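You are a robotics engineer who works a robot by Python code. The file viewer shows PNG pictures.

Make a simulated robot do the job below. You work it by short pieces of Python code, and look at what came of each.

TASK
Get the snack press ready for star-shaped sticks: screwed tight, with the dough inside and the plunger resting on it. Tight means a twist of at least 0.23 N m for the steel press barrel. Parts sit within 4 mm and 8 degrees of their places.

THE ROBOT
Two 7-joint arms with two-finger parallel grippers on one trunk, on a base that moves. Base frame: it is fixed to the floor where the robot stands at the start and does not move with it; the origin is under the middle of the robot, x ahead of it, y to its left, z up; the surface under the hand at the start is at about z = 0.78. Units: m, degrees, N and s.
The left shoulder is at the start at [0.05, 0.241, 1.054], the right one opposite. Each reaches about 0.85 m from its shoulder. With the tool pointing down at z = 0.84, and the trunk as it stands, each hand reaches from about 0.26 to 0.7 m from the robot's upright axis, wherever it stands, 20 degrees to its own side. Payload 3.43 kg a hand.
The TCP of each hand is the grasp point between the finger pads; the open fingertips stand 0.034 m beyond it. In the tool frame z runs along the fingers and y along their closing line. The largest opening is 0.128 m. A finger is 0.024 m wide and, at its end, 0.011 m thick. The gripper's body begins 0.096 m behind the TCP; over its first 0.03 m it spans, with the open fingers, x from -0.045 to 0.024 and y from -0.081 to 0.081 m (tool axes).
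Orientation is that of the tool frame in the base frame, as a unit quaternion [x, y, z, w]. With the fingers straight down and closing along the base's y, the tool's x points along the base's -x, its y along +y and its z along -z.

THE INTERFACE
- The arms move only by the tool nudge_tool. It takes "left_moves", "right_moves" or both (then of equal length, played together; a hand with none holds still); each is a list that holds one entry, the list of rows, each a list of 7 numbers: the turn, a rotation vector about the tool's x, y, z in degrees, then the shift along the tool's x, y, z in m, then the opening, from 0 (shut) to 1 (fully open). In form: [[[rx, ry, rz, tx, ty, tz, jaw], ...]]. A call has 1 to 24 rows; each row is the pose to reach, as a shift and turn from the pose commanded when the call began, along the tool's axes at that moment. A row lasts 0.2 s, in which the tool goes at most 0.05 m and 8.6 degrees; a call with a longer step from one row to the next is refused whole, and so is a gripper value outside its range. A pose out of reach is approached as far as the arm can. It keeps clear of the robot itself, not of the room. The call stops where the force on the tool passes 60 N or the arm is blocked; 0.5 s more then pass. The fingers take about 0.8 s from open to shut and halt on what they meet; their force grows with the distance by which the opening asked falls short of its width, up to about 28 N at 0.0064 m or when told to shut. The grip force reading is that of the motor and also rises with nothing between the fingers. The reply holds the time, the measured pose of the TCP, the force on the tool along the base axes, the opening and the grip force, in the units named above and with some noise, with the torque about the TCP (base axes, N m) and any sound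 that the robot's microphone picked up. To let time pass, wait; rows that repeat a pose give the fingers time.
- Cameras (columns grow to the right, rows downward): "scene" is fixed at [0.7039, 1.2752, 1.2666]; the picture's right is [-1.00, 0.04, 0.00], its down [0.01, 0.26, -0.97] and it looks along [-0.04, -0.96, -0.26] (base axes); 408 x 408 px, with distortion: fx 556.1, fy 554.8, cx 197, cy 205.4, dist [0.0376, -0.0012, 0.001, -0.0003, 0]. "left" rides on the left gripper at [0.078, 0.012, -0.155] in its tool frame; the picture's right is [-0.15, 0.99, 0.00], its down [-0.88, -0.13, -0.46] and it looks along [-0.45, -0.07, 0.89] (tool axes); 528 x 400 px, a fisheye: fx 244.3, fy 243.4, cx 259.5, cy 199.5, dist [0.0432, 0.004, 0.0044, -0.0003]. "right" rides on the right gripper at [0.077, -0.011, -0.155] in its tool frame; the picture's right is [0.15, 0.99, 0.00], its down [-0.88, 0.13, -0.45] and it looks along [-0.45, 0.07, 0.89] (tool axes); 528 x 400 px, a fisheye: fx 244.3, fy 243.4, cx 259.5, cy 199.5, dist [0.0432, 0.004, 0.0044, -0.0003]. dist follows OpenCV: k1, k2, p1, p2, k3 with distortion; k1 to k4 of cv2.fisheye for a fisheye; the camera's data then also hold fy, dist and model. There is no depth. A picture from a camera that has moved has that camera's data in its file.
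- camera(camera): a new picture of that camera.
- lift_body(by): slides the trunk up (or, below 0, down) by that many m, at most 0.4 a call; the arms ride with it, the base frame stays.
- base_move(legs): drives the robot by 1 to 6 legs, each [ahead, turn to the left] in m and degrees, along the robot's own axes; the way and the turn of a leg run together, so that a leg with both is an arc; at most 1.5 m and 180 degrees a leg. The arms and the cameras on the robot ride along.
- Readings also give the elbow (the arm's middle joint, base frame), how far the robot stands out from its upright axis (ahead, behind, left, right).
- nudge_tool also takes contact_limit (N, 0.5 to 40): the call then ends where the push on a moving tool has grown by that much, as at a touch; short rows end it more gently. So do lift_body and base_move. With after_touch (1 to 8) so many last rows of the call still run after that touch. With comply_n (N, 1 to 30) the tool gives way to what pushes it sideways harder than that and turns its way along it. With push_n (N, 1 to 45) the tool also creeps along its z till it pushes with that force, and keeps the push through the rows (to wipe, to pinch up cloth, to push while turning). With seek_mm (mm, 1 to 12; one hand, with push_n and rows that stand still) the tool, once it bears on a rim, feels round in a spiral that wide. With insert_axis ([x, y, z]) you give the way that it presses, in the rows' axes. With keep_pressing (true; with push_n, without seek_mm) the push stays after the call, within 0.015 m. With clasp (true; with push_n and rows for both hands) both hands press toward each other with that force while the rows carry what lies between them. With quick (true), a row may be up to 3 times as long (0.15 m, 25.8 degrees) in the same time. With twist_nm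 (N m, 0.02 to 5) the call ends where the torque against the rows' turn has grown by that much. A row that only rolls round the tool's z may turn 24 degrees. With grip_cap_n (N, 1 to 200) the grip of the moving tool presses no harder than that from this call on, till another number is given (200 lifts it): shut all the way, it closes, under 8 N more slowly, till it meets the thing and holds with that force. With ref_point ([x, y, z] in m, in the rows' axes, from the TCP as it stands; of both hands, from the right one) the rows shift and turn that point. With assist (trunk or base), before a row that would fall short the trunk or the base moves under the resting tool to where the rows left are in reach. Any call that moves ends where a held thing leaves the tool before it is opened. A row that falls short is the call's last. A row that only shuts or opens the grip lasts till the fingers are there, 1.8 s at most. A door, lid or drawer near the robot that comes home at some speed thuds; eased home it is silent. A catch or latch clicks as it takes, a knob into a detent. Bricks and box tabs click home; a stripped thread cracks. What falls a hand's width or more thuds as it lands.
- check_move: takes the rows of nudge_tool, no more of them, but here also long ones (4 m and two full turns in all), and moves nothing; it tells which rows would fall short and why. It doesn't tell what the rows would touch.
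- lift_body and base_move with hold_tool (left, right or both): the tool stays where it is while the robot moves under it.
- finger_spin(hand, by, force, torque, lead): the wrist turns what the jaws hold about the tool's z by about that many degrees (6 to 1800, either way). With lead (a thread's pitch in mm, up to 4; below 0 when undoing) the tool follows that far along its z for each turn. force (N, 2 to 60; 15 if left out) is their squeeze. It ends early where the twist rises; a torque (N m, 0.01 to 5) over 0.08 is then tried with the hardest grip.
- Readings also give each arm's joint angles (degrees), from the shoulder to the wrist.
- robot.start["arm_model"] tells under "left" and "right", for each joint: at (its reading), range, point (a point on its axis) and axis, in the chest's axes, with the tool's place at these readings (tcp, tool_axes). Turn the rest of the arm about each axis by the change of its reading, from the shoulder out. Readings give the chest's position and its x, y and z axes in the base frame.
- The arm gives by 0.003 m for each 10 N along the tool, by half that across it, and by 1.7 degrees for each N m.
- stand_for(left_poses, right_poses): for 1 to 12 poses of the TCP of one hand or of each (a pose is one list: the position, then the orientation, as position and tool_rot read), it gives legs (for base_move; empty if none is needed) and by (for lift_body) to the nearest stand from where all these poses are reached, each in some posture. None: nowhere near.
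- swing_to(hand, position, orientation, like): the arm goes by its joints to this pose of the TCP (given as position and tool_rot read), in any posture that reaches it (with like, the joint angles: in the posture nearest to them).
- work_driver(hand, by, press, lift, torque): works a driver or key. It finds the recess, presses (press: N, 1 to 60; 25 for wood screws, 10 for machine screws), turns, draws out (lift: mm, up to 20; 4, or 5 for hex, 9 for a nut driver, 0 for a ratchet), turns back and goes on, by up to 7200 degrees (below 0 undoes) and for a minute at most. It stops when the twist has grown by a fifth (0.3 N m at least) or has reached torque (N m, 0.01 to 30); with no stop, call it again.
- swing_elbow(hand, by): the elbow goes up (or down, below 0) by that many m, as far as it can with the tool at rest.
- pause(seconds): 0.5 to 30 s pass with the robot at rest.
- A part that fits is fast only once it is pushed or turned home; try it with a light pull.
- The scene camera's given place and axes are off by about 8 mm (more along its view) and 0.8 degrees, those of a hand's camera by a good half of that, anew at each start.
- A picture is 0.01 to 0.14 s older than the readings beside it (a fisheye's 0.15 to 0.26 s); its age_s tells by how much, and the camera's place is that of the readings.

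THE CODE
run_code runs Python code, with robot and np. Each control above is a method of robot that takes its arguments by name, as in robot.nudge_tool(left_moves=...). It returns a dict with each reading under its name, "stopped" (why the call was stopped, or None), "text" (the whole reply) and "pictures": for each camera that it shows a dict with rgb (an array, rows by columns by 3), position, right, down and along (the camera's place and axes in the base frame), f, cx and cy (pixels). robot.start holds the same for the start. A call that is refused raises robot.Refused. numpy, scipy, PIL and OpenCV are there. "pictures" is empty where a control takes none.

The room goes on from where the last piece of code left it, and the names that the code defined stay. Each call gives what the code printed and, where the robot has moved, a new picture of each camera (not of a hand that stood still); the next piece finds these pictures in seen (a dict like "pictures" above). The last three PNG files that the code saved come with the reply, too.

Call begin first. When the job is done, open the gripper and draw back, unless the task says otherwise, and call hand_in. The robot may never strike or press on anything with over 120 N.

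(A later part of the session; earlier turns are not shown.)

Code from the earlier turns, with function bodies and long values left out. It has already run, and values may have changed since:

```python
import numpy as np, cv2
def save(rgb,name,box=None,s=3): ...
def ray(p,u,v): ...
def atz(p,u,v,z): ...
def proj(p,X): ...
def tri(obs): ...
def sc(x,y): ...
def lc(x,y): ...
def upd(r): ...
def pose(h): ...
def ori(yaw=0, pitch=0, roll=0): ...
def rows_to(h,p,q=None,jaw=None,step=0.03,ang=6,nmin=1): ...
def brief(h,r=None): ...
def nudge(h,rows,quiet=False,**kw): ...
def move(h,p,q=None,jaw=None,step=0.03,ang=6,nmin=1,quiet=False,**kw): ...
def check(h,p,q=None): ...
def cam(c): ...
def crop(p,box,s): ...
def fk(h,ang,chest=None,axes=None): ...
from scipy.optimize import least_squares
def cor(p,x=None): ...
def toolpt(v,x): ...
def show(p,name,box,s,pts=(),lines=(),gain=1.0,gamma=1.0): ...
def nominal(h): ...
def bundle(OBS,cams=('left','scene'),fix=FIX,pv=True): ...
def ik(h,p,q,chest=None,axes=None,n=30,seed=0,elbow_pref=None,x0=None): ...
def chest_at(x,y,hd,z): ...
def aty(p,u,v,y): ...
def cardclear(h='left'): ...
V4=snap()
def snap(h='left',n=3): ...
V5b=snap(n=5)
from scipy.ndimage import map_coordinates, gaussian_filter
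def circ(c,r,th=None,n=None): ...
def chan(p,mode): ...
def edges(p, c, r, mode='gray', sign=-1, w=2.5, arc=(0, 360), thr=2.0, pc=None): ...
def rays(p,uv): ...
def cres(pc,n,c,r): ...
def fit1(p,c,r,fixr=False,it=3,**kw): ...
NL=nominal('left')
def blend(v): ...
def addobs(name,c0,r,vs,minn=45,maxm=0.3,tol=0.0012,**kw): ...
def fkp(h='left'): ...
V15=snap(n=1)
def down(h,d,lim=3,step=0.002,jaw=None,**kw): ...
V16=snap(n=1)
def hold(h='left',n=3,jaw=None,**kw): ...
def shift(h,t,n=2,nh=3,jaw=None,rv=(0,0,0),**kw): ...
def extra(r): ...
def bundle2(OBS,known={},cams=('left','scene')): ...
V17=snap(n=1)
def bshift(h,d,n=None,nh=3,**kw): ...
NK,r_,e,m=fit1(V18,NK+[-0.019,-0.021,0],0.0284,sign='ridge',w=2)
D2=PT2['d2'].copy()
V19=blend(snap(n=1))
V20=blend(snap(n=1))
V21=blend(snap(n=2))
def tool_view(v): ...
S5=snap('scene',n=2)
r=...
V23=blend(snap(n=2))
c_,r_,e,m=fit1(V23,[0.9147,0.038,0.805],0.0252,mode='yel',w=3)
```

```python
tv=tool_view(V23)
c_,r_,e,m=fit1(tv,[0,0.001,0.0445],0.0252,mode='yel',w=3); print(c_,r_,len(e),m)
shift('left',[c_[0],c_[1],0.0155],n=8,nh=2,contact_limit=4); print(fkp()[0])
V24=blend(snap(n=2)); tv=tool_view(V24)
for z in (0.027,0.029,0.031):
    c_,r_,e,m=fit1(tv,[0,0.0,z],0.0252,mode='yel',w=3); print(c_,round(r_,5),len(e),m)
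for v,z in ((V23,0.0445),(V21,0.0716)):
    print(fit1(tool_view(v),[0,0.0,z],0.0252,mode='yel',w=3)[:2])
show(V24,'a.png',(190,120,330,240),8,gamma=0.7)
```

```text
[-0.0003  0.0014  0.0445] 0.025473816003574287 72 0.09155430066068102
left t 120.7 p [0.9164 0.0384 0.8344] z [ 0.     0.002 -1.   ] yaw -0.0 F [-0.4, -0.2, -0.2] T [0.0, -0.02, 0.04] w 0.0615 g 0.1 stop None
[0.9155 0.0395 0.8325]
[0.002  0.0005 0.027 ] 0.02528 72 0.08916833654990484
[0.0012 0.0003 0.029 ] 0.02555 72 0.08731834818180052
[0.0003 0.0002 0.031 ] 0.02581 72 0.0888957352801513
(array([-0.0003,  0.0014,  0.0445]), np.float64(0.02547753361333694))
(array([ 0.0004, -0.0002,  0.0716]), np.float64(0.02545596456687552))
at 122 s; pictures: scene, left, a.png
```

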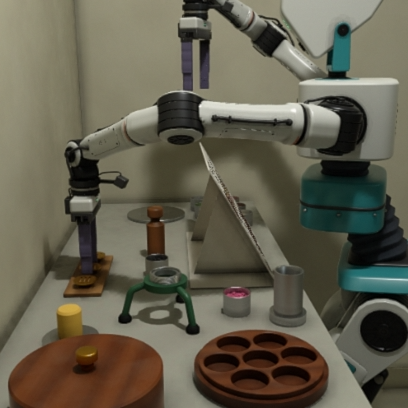

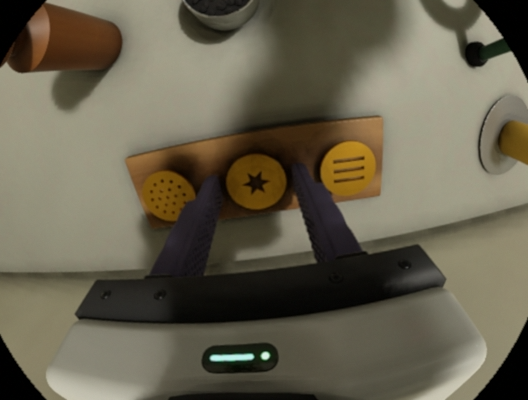

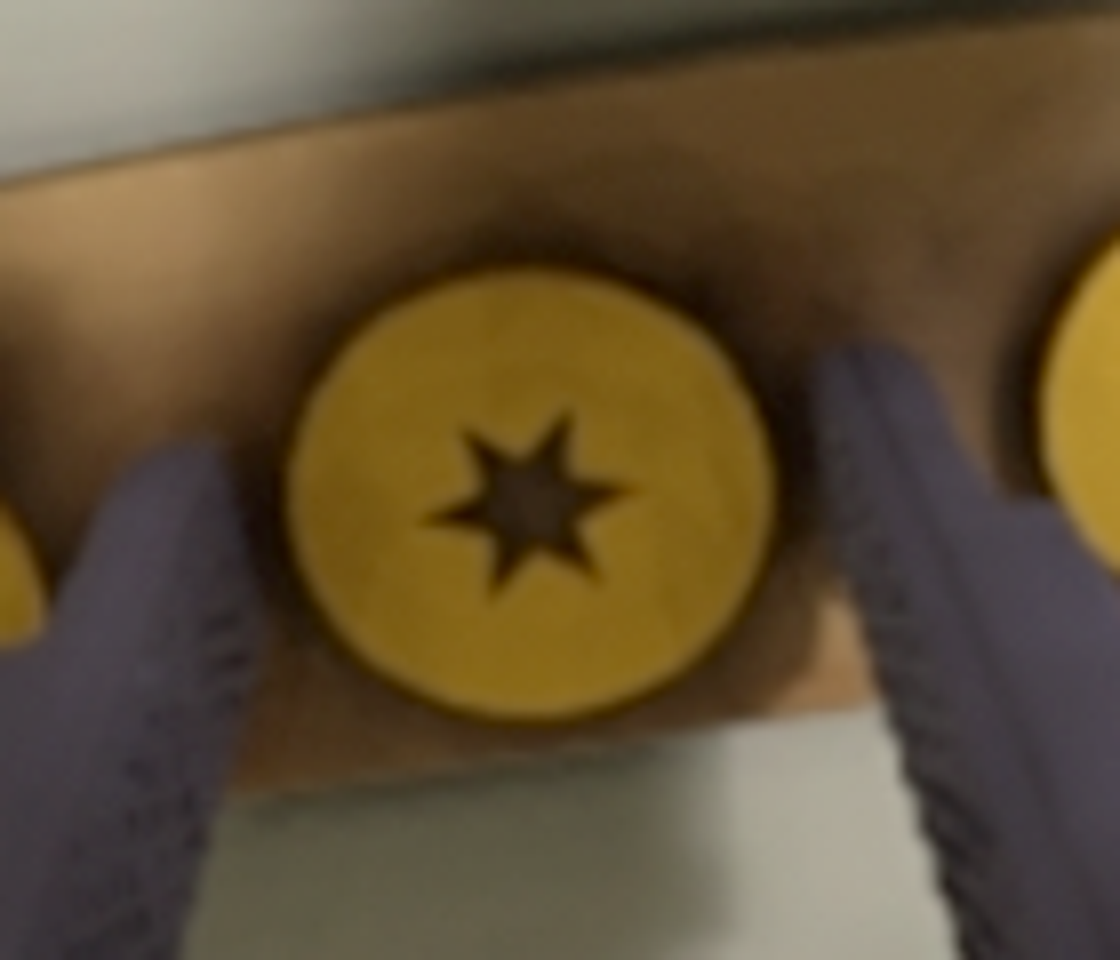

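```python
hold('left',1,jaw=0.0,grip_cap_n=14); hold('left',3)
V25=blend(snap(n=1))
shift('left',[0,0,-0.025],n=8,nh=3)
V26=blend(snap(n=2)); S6=snap('scene',n=2)
for v in (V25,V26):
    c_,r_,e,m=fit1(tool_view(v),[0,0.0,0.029],0.0255,mode='yel',w=2.5); print(c_,round(r_,5),len(e),m)
show(V26,'a.png',(190,120,330,240),8,gamma=0.7,lines=[(e,'red')])
show(S6,'b.png',(55,225,125,295),14,gamma=0.7)
```

```text
left t 123.0 p [0.9164 0.0384 0.8345] z [ 0.     0.002 -1.   ] yaw -0.0 F [-0.8, -0.2, -0.4] T [0.01, 0.03, 0.02] w 0.0492 g 12.7 stop None
left t 123.6 p [0.9164 0.0384 0.8345] z [ 0.     0.002 -1.   ] yaw -0.0 F [0.1, -0.3, -0.3] T [-0.01, 0.02, 0.02] w 0.0492 g 12.3 stop None
left t 126.4 p [0.9154 0.0383 0.8589] z [ 0.     0.002 -1.   ] yaw -0.0 F [0.4, -0.4, -0.4] T [0.0, 0.02, -0.02] w 0.0492 g 12.4 stop None
[0.0012 0.0002 0.029 ] 0.02544 69 0.15501564773536153
[0.0013 0.0001 0.029 ] 0.02533 65 0.1891424945245114
at 128 s; pictures: scene, left, a.png, b.png
```

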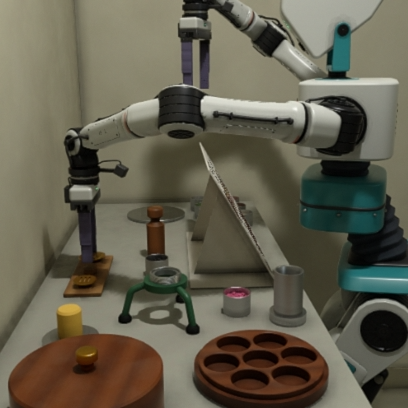

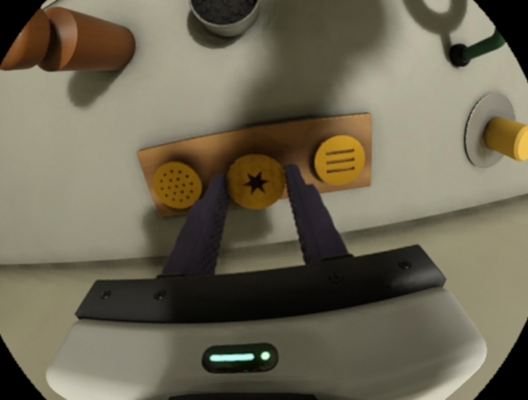

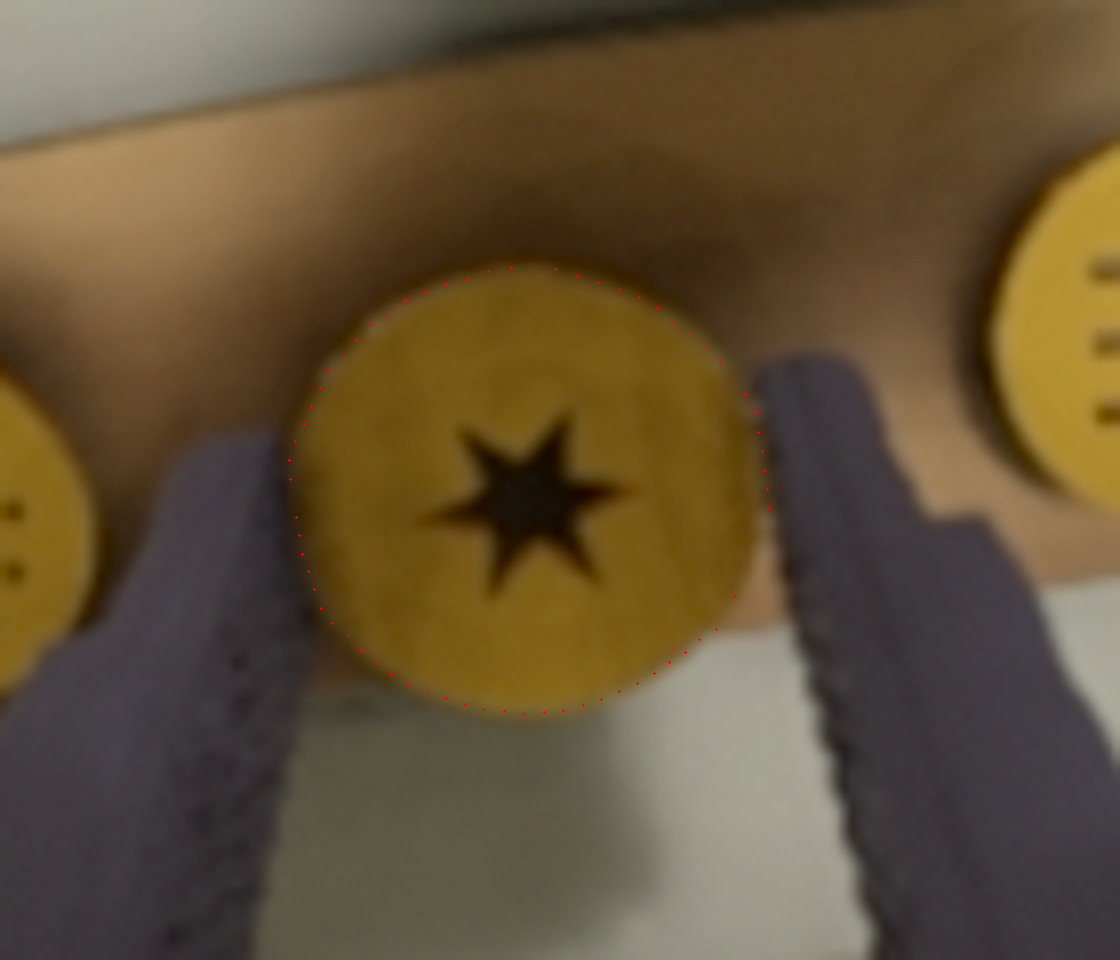

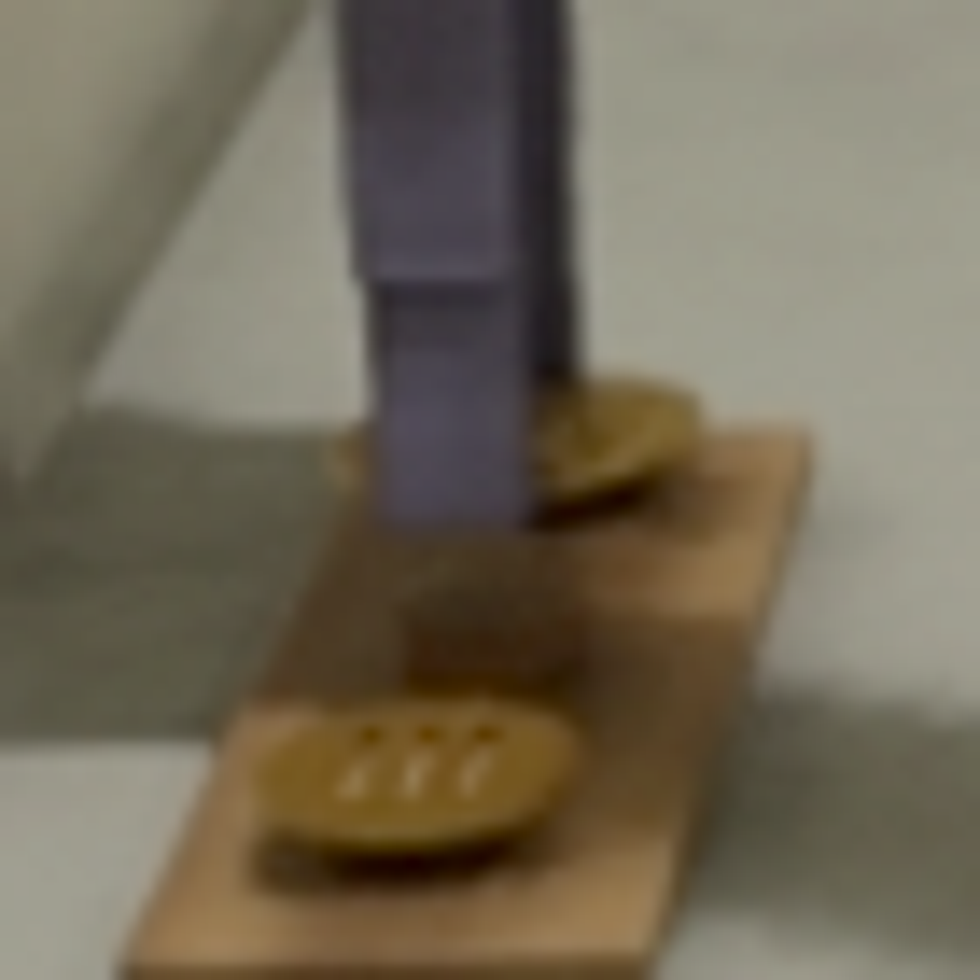

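```python
move('left',[0.91,0.05,0.96],ori(0),step=0.02); cardclear()
move('left',[0.85,0.22,0.96],ori(0),step=0.02); cardclear()
move('left',[0.785,0.264,0.945],ori(0),step=0.02); cardclear()
V27=blend(snap(n=2))
c_,r_,e,m=fit1(V27,NK,0.0284,sign='ridge',w=2); print(c_,r_,len(e),m)
print(fit1(tool_view(V27),[0,0.0,0.029],0.0255,mode='yel',w=2.5)[:2])
show(V27,'a.png',(190,80,330,230),7,gamma=0.7,lines=[(e,'red')])
```

```text
left t 130.1 p [0.9102 0.0513 0.9583] z [ 0.     0.002 -1.   ] yaw -0.0 F [0.1, 0.5, -0.8] T [-0.01, 0.0, 0.02] w 0.0492 g 12.8 stop None
card: upper 0.178 fore 0.205 hand 0.268 elbow [0.6858, 0.249, 1.2183] j [112.1, 37.3, -118.1, 67.6, 111.5, -84.1, 44.7] chest z 1.1298
left t 132.4 p [0.8499 0.2197 0.9609] z [ 0.002 -0.006 -1.   ] yaw -0.1 F [0.5, 0.2, -1.3] T [0.02, 0.02, 0.03] w 0.0492 g 12.0 stop None
card: upper 0.234 fore 0.243 hand 0.225 elbow [0.6032, 0.394, 1.1947] j [122.6, 68.2, -120.9, 90.0, 101.7, -89.5, 38.3] chest z 1.1306
left t 133.9 p [0.7833 0.265  0.9448] z [-0.004  0.006 -1.   ] yaw -0.0 F [-0.1, 1.1, -0.5] T [0.0, -0.02, 0.01] w 0.0492 g 12.7 stop None
card: upper 0.25 fore 0.232 hand 0.194 elbow [0.5444, 0.4393, 1.152] j [129.5, 84.0, -122.8, 105.2, 95.4, -95.6, 40.1] chest z 1.1298
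[0.7336 0.2646 0.8738] 0.028569644509173625 71 0.11791013511065415
(array([0.0014, 0.0001, 0.029 ]), np.float64(0.025053229506388566))
at 135 s; pictures: scene, left, a.png
```

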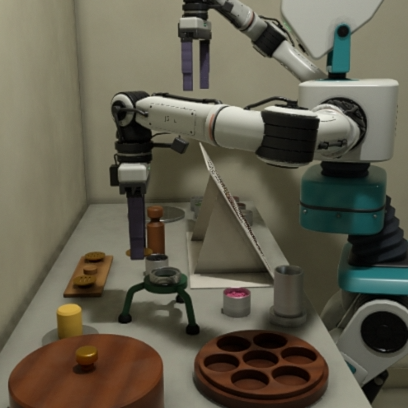

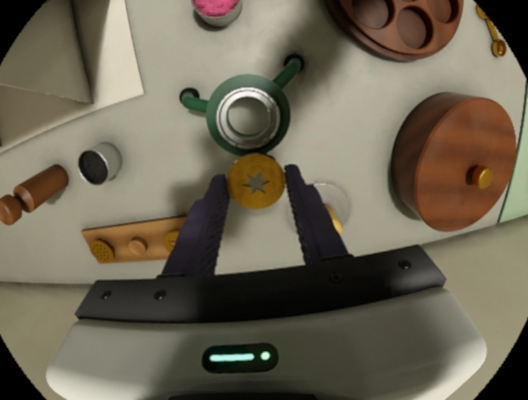

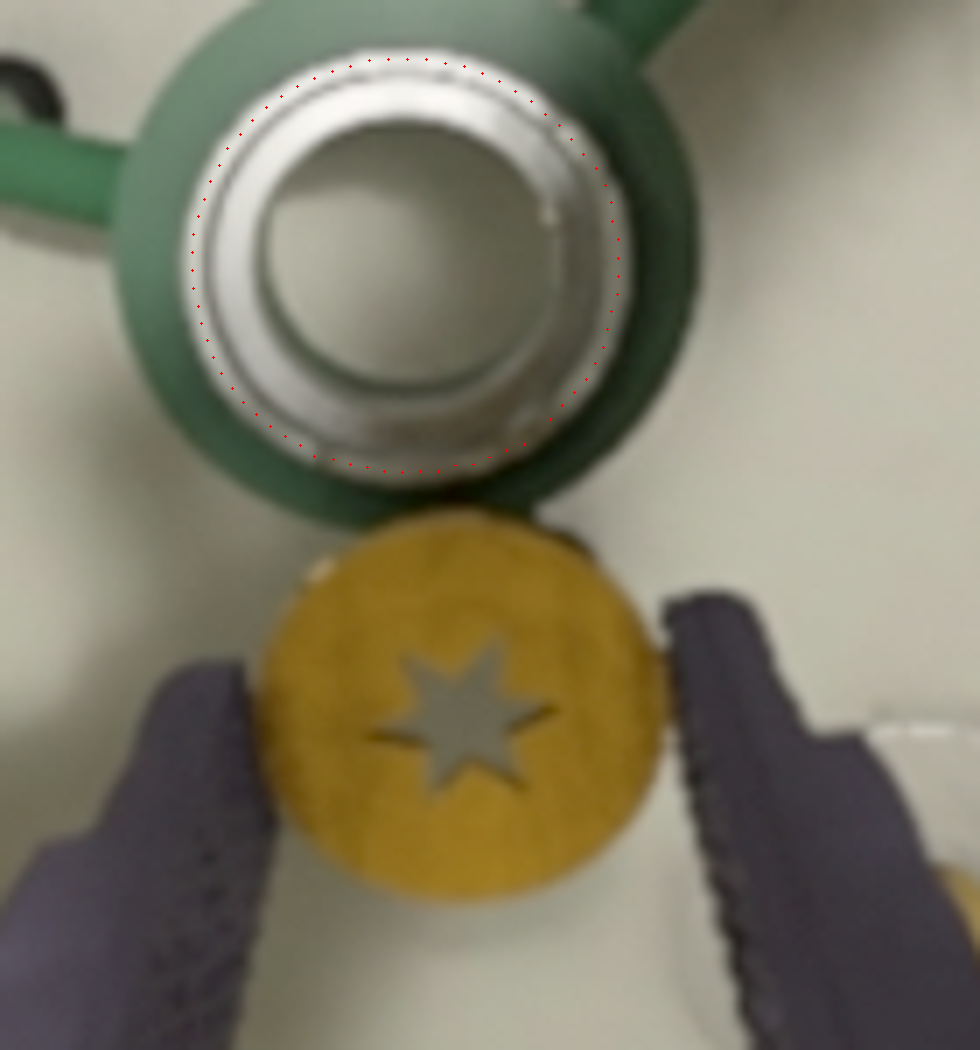

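```python
NK=np.array([0.7338,0.2643,0.8738])
move('left',[0.7346,0.2643,0.925],ori(0),step=0.012)
move('left',[0.7346,0.2643,0.914],ori(0),step=0.004,contact_limit=3)
V28=blend(snap(n=2)); tv=tool_view(V28)
zt=V28['tcp'][2]-0.8738
c_,r_,e,m=fit1(tv,[0.0008,0,zt],0.0285,fixr=True,sign='ridge',w=1.6,arc=(-65,65)); print(c_,r_,len(e),m)
c2,r2,e2,m2=fit1(tv,[0,0.0,0.0305],0.0253,mode='yel',w=2.5);print(c2,r2)
show(V28,'a.png',(205,125,305,225),11,gamma=0.7,lines=[(e,'red'),(proj(cor(tv),circ([c2[0],c2[1],zt],0.0305)),'cyan')])
```

```text
left t 136.2 p [0.7355 0.2634 0.9251] z [ 0.002 -0.002 -1.   ] yaw 0.2 F [-0.2, 0.1, -0.7] T [0.0, -0.03, 0.02] w 0.0492 g 12.4 stop None
left t 137.2 p [0.7346 0.2655 0.9137] z [ 0.002 -0.002 -1.   ] yaw -0.2 F [0.0, -0.2, -0.1] T [0.01, 0.03, 0.0] w 0.0492 g 12.7 stop None
[0.0031 0.0004 0.0403] 0.0285 10 0.20018908675547772
[0.0005 0.0001 0.0305] 0.025617464315522507
at 138 s; pictures: scene, left, a.png
```

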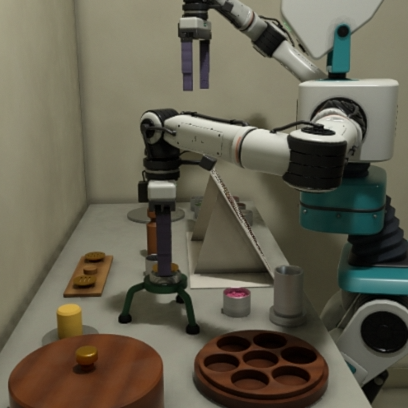

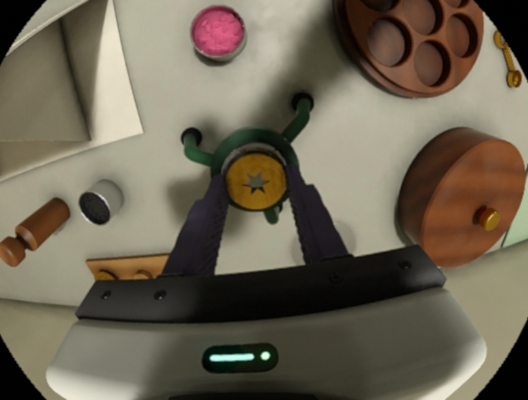

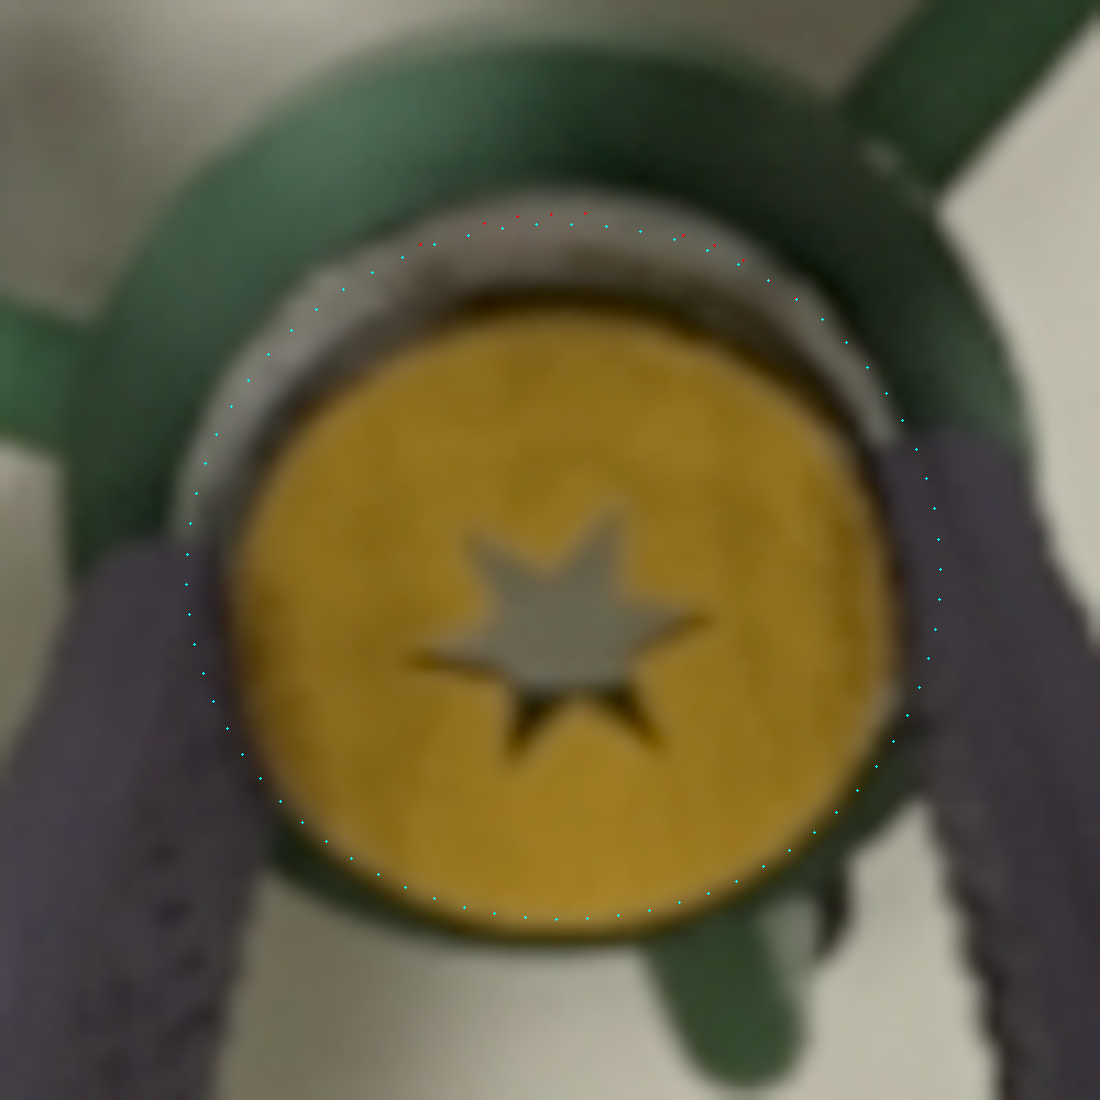

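```python
def ringref(v,zt=None,guess=(0,0)):
    tv=tool_view(v)
    if zt is None: zt=v['tcp'][2]-0.8738
    out={}
    # near outline (bottom edge of green ring), far outline (top edge), near outline of the neck's foot
    pc=cor(tv)
    E=[edges(tv,[*guess,zt+0.028],0.0432,mode='gray',sign=1,w=3,arc=(-50,35),thr=4),edges(tv,[*guess,zt+0.014],0.0432,mode='gray',sign=1,w=3,arc=(145,180),thr=4),edges(tv,[*guess,zt+0.014],0.0432,mode='gray',sign=1,w=3,arc=(200,230),thr=4),edges(tv,[*guess,zt+0.014],0.0305,mode='gray',sign=-1,w=3,arc=(-60,60),thr=3)]
    Z=[zt+0.028,zt+0.014,zt+0.014,zt+0.014];Rr=[0.0432,0.0432,0.0432,0.0305]
    def f(x,idx): return np.concatenate([cres(pc,rays(tv,E[i]),np.r_[x,Z[i]],Rr[i])*1000 for i in idx if len(E[i])])
    for nm,idx in (('ring',(0,1,2)),('neckfoot',(3,))):
        s=least_squares(lambda x:f(x,idx),np.array(guess,float),loss='soft_l1',f_scale=0.3,x_scale=0.001); out[nm]=(s.x*1000).round(1); out[nm+'_m']=round(np.median(np.abs(s.fun)),2)
    return out,E
for v in (V15,V16,V17):
    zt=v['tcp'][2]-0.8738
    c_,r_,e,m=fit1(tool_view(v),[0,0,zt],0.0285,sign='ridge',w=2.5)
    print(round(zt,4),(c_[:2]*1000).round(1),round(r_,4),len(e),ringref(v)[0])
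o,E=ringref(V28);print(o)
show(V28,'a.png',(175,85,335,235),7,gamma=0.7,lines=[(e,'red') for e in E])
o,E=ringref(V15)
show(V15,'b.png',(175,85,335,235),7,gamma=0.7,lines=[(e,'red') for e in E])
print(V28['rot'].inv().apply(NK-V28['tcp']))
```

```text
0.0413 [ 1.3 -0. ] 0.0282 47 {'ring': array([-0.7,  1.6]), 'ring_m': np.float64(1.62), 'neckfoot': array([ 0.2, -0.1]), 'neckfoot_m': np.float64(0.28)}
0.034 [ 0.1 -0.3] 0.0268 43 {'ring': array([0.4, 1.5]), 'ring_m': np.float64(1.14), 'neckfoot': array([ 0.9, -0.3]), 'neckfoot_m': np.float64(0.31)}
0.0467 [1.6 0.3] 0.0285 51 {'ring': array([0.4, 1.9]), 'ring_m': np.float64(1.15), 'neckfoot': array([0.9, 0.9]), 'neckfoot_m': np.float64(0.31)}
{'ring': array([0.3, 0.6]), 'ring_m': np.float64(0.46), 'neckfoot': array([-0.5, -0.9]), 'neckfoot_m': np.float64(0.23)}
[ 0.0008 -0.0009  0.0403]
at 138 s; pictures: a.png, b.png
```

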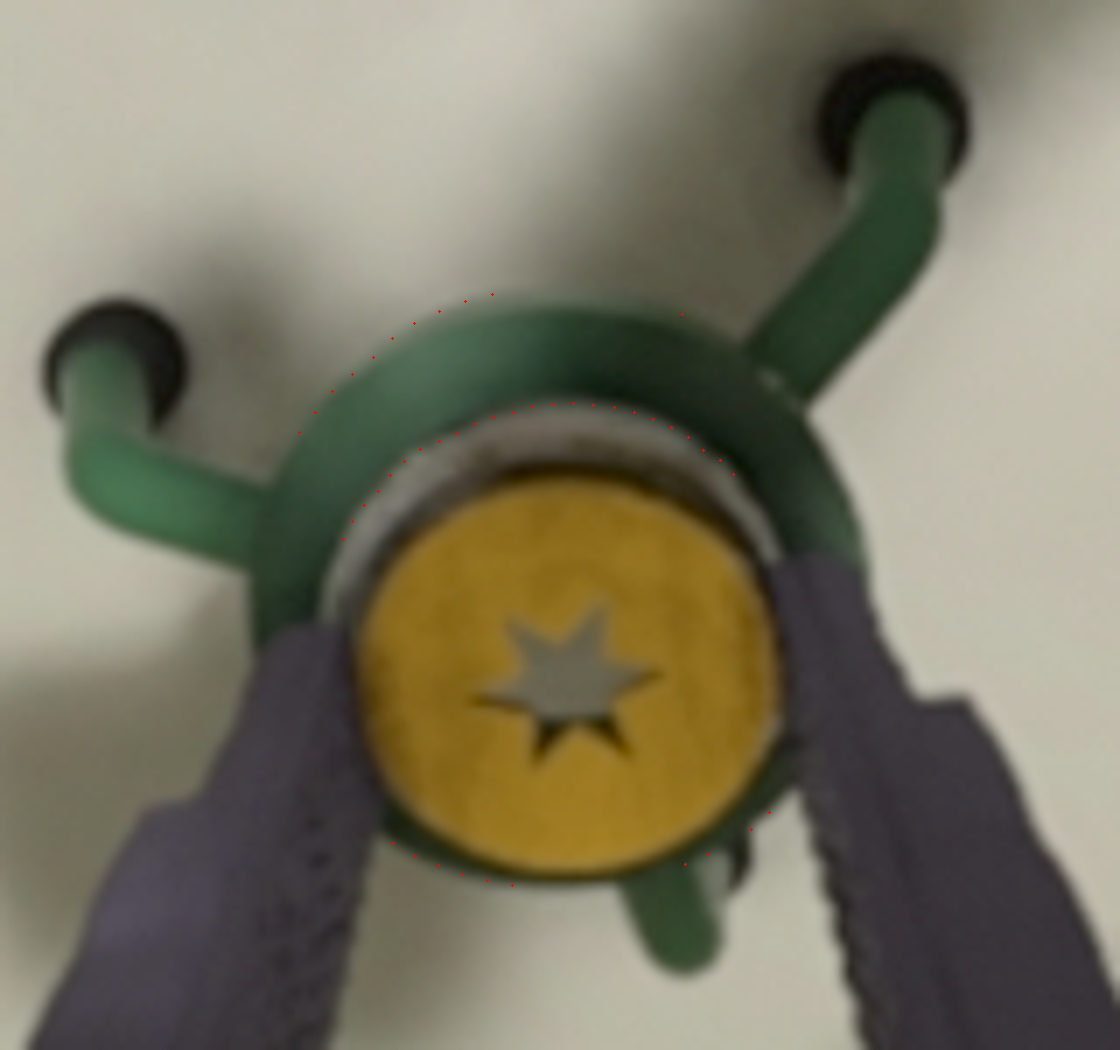

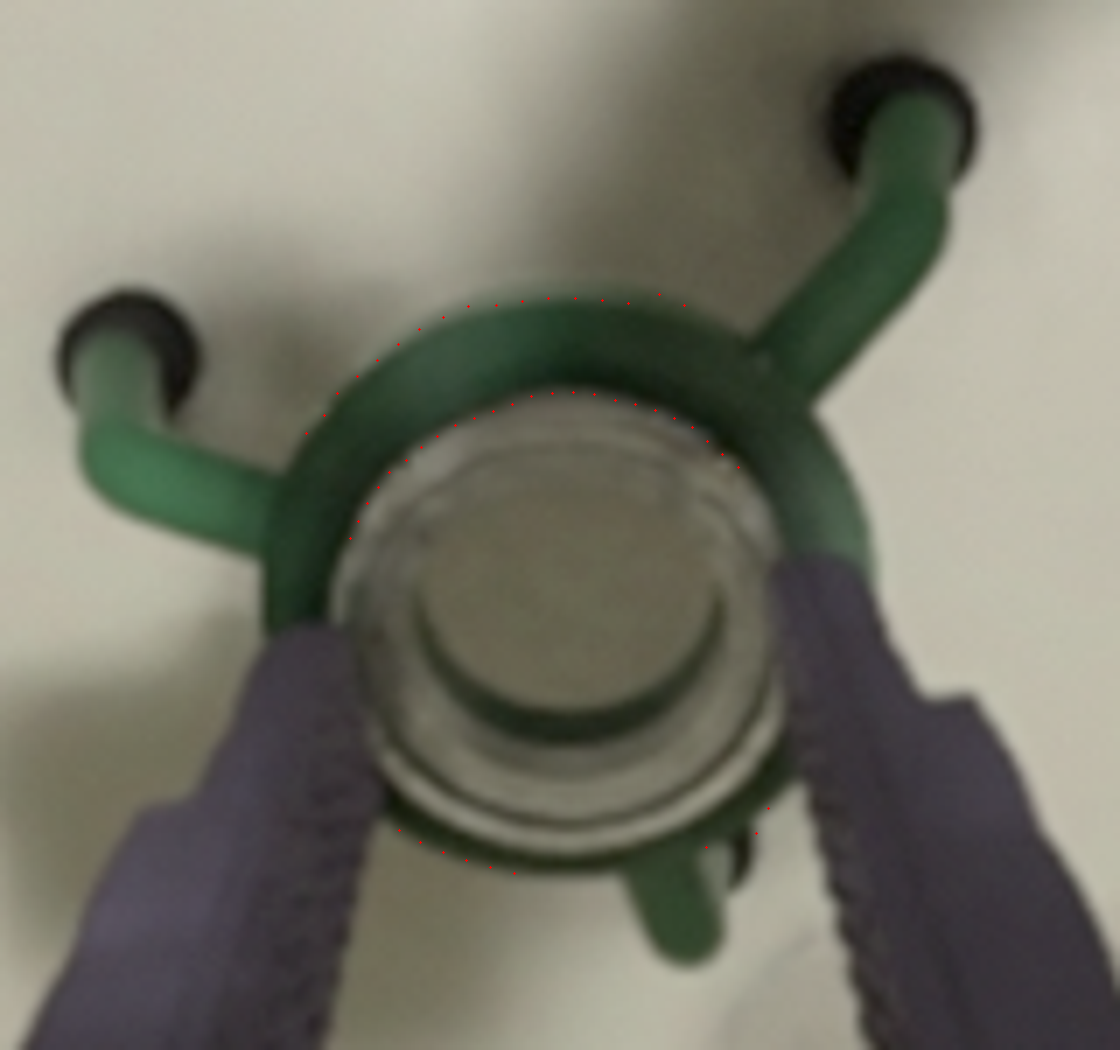

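```python
shift('left',[-0.0001,-0.0012,0.002],n=2,nh=2)
r=down('left',0.009,lim=2.5,step=0.001); hold('left',4)
V29=blend(snap(n=2))
print(ringref(V29,zt=0.034)[0],ringref(V16,zt=0.034)[0])
c2,r2,e2,m2=fit1(tool_view(V29),[0,0.0,0.0305],0.0253,mode='yel',w=2.5);print(c2,r2)
show(V29,'a.png',(175,85,335,235),7,gamma=0.7,lines=[(proj(cor(tool_view(V29)),circ([c2[0],c2[1],0.034],0.0302)),'cyan')])
show(V16,'b.png',(175,85,335,235),7,gamma=0.7,lines=[(proj(cor(tool_view(V29)),circ([c2[0],c2[1],0.034],0.0302)),'cyan')])
```

```text
left t 139.1 p [0.7358 0.2623 0.9128] z [ 0.002 -0.002 -1.   ] yaw -0.2 F [1.3, -1.3, -0.1] T [0.02, 0.0, 0.02] w 0.0492 g 12.6 stop None
left t 141.0 p [0.7355 0.2617 0.9079] z [ 0.002 -0.002 -1.   ] yaw -0.3 F [1.2, 0.2, 0.8] T [0.0, 0.0, -0.02] w 0.0492 g 12.7 stop stopped in row 7 (left hand): the force on the tool changed by as much as was asked; the commanded pose now lies on the row's line, as far along as the tool got
left t 141.9 p [0.7355 0.2617 0.9079] z [ 0.002 -0.002 -1.   ] yaw -0.3 F [1.0, -0.5, 0.3] T [-0.02, -0.02, -0.01] w 0.0492 g 12.7 stop None
{'ring': array([0.7, 2.7]), 'ring_m': np.float64(0.77), 'neckfoot': array([0.2, 1.3]), 'neckfoot_m': np.float64(0.38)} {'ring': array([0.4, 1.5]), 'ring_m': np.float64(1.14), 'neckfoot': array([ 0.9, -0.3]), 'neckfoot_m': np.float64(0.31)}
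[0.0006 0.0001 0.0305] 0.02557901781988002
at 143 s; pictures: scene, left, a.png, b.png
```

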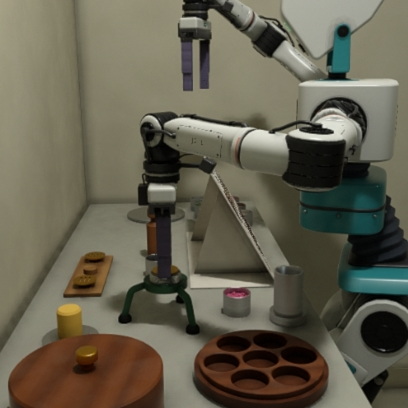

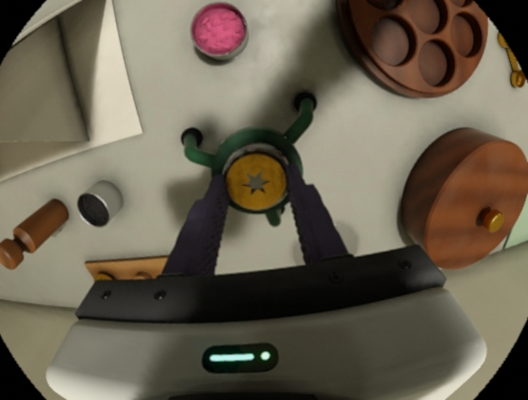

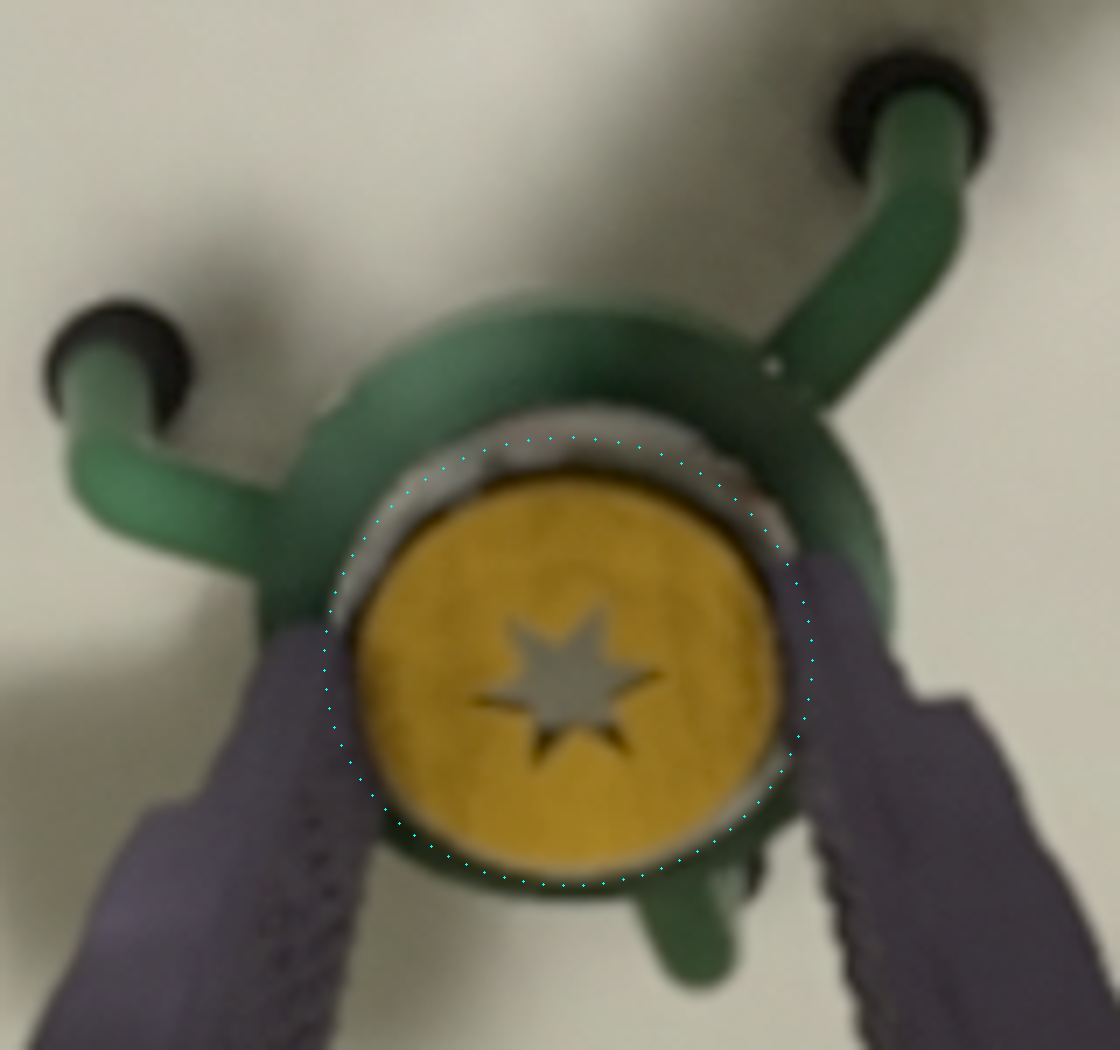

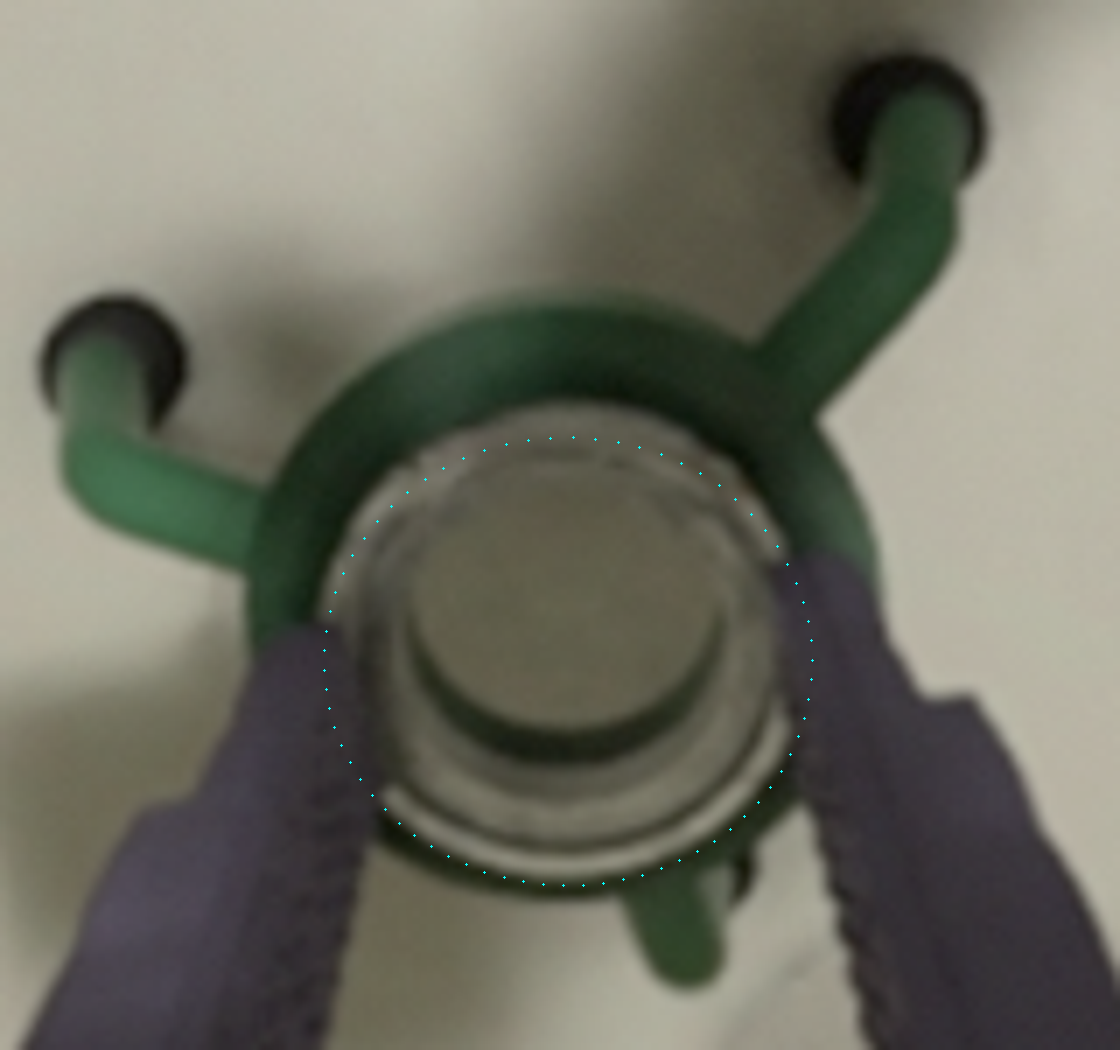

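```python
def relshift(va,vb,box=(205,120,310,235)):
    # image shift of the green ring from va to vb (px), using green-ness; disc and fingers masked
    A=chan(va,'gray').astype(np.float32);B=chan(vb,'gray').astype(np.float32)
    m=np.zeros(A.shape,bool); yy,xx=np.mgrid[:400,:528]; rr=np.hypot(xx-256,yy-172)
    m=(rr>37)&(rr<56)&(yy<160)|((yy>208)&(yy<232)&(xx>240)&(xx<284))
    Y,X=np.nonzero(m); A=gaussian_filter(A,0.7);B=gaussian_filter(B,0.7)
    s=least_squares(lambda x:map_coordinates(B,[Y+x[1],X+x[0]],order=1)*x[2]-A[Y,X],[0.01,0.01,1],loss='soft_l1',f_scale=8,diff_step=None)
    return s.x[:2]
def px2tool(d):
    pc=cor(NL); u=proj(pc,[0,0,0.048])[0]; return (atz(pc,u[0]+d[0],u[1]+d[1],0.048)-[0,0,0.048])[:2]*1000
print('V16->V29',px2tool(relshift(V16,V29)))
shift('left',[0.0005,0.001,-0.0008],n=1,nh=3)
V30=blend(snap(n=2)); print('V16->V30',px2tool(relshift(V16,V30)))
show(V30,'a.png',(175,85,335,235),7,gamma=0.7,lines=[(proj(cor(tool_view(V29)),circ([c2[0],c2[1],0.034],0.0302)),'cyan')])
```

```text
V16->V29 [-0.1894  1.3482]
left t 143.8 p [0.7355 0.2617 0.9079] z [ 0.002 -0.002 -1.   ] yaw -0.3 F [-0.1, 0.1, 1.0] T [0.0, -0.03, -0.01] w 0.0492 g 12.6 stop None
V16->V30 [-0.2165  1.4706]
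at 145 s; pictures: scene, a.png
```

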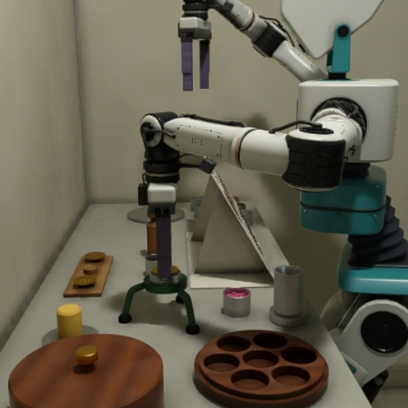

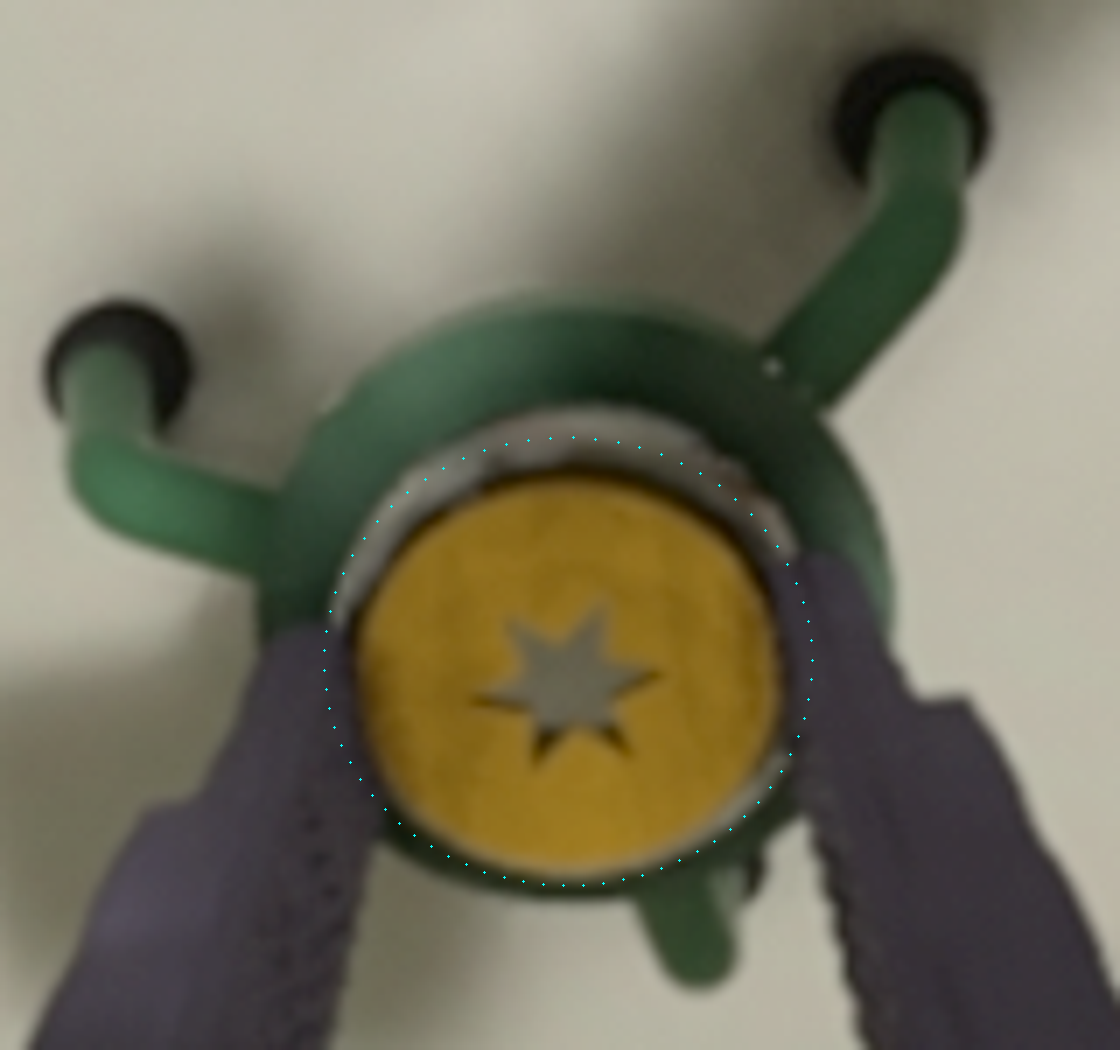

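```python
shift('left',[0.0003,0.0005,-0.0012],n=1,nh=3)
V31=blend(snap(n=2)); print('V16->V31',px2tool(relshift(V16,V31)))
show(V31,'a.png',(175,85,335,235),7,gamma=0.7,lines=[(proj(cor(tool_view(V29)),circ([c2[0],c2[1],0.034],0.0302)),'cyan')])
```

```text
left t 145.7 p [0.7336 0.2639 0.9087] z [ 0.002 -0.002 -1.   ] yaw -0.2 F [0.1, 0.7, -0.8] T [-0.01, -0.01, -0.03] w 0.0492 g 13.0 stop None
V16->V31 [-0.2381  0.4515]
at 147 s; pictures: scene, a.png
```

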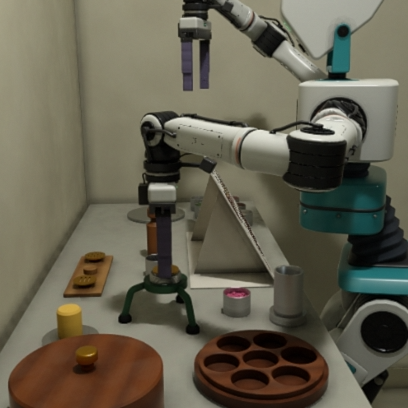

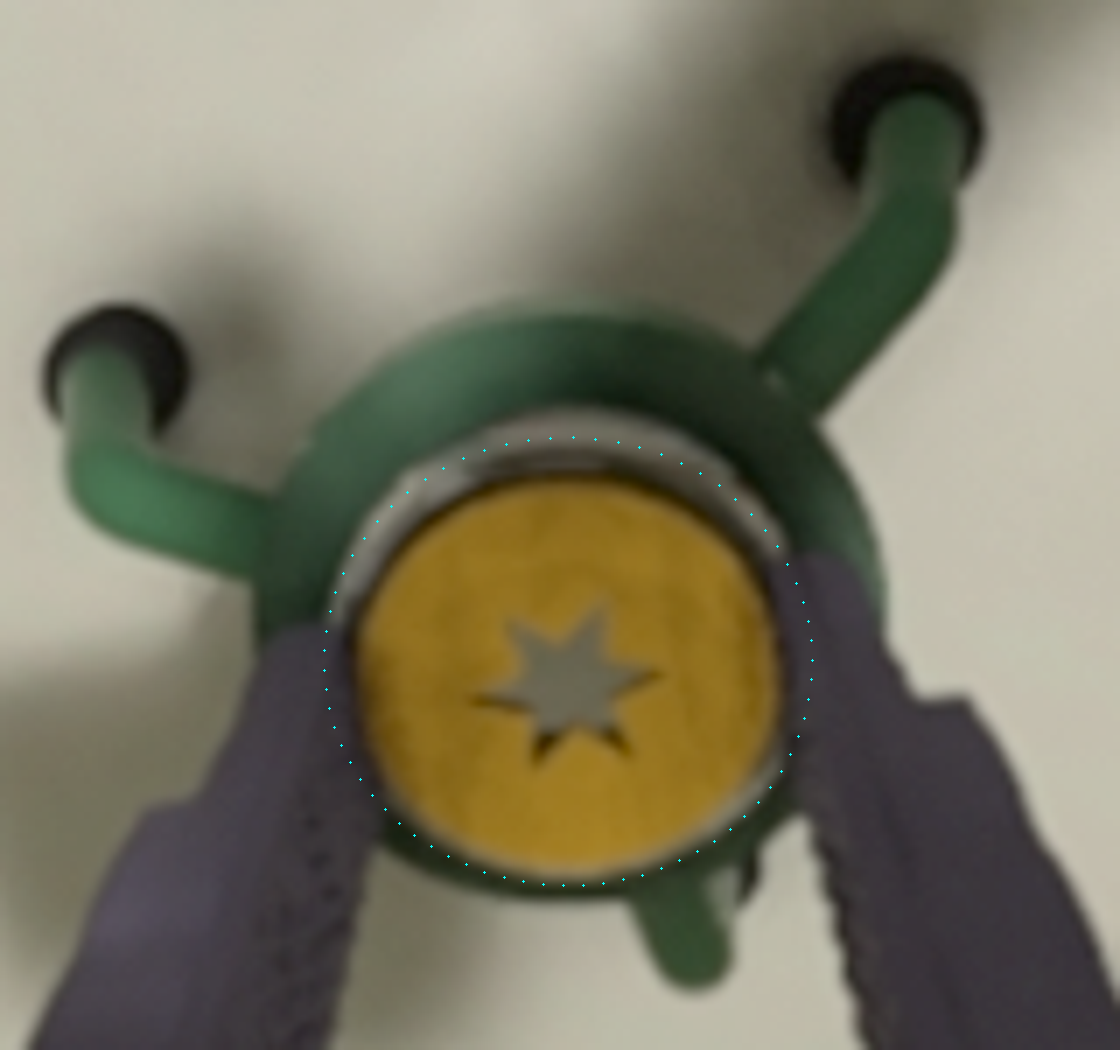

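```python
nudge('left',[[0,0,0,0,0,0,j/128] for j in (50,52,54,56,58,60,60,60)])
V32=blend(snap(n=1))
shift('left',[0,0,-0.03],n=6,nh=0)
hold('left',1,jaw=0.1/0.128)
V33=blend(snap(n=2)); S7=snap('scene',n=3)
c_,r_,e,m=fit1(V33,NK,0.0285,sign='ridge',w=1.6); print('rim',c_,r_,len(e),m)
c2,r2,e2,m2=fit1(V33,NK,0.0253,mode='yel',w=2.5);print('disc',c2,r2,len(e2),m2)
show(V32,'a.png',(205,125,305,225),9,gamma=0.7)
show(V33,'b.png',(205,115,305,215),9,gamma=0.7)
show(S7,'c.png',(135,255,195,305),16,gamma=0.7)
```

```text
left t 149.7 p [0.7337 0.2638 0.9087] z [ 0.002 -0.002 -1.   ] yaw -0.2 F [0.1, 0.2, 0.6] T [0.0, 0.02, -0.01] w 0.06 g 0.2 stop None
left t 151.9 p [0.7331 0.2655 0.9407] z [ 0.002 -0.004 -1.   ] yaw -0.2 F [-0.3, 0.1, -0.5] T [0.0, -0.01, 0.01] w 0.06 g 0.1 stop None
left t 152.6 p [0.7331 0.2654 0.9407] z [ 0.002 -0.004 -1.   ] yaw -0.2 F [0.9, 0.4, -1.1] T [-0.01, -0.01, 0.0] w 0.1 g 0.0 stop None
rim [0.7332 0.2637 0.8738] 0.02854144327379744 72 0.10778224822556408
disc [0.7325 0.2637 0.8738] 0.025325781867857822 72 0.10052382853491422
at 155 s; pictures: scene, left, a.png, b.png, c.png
```

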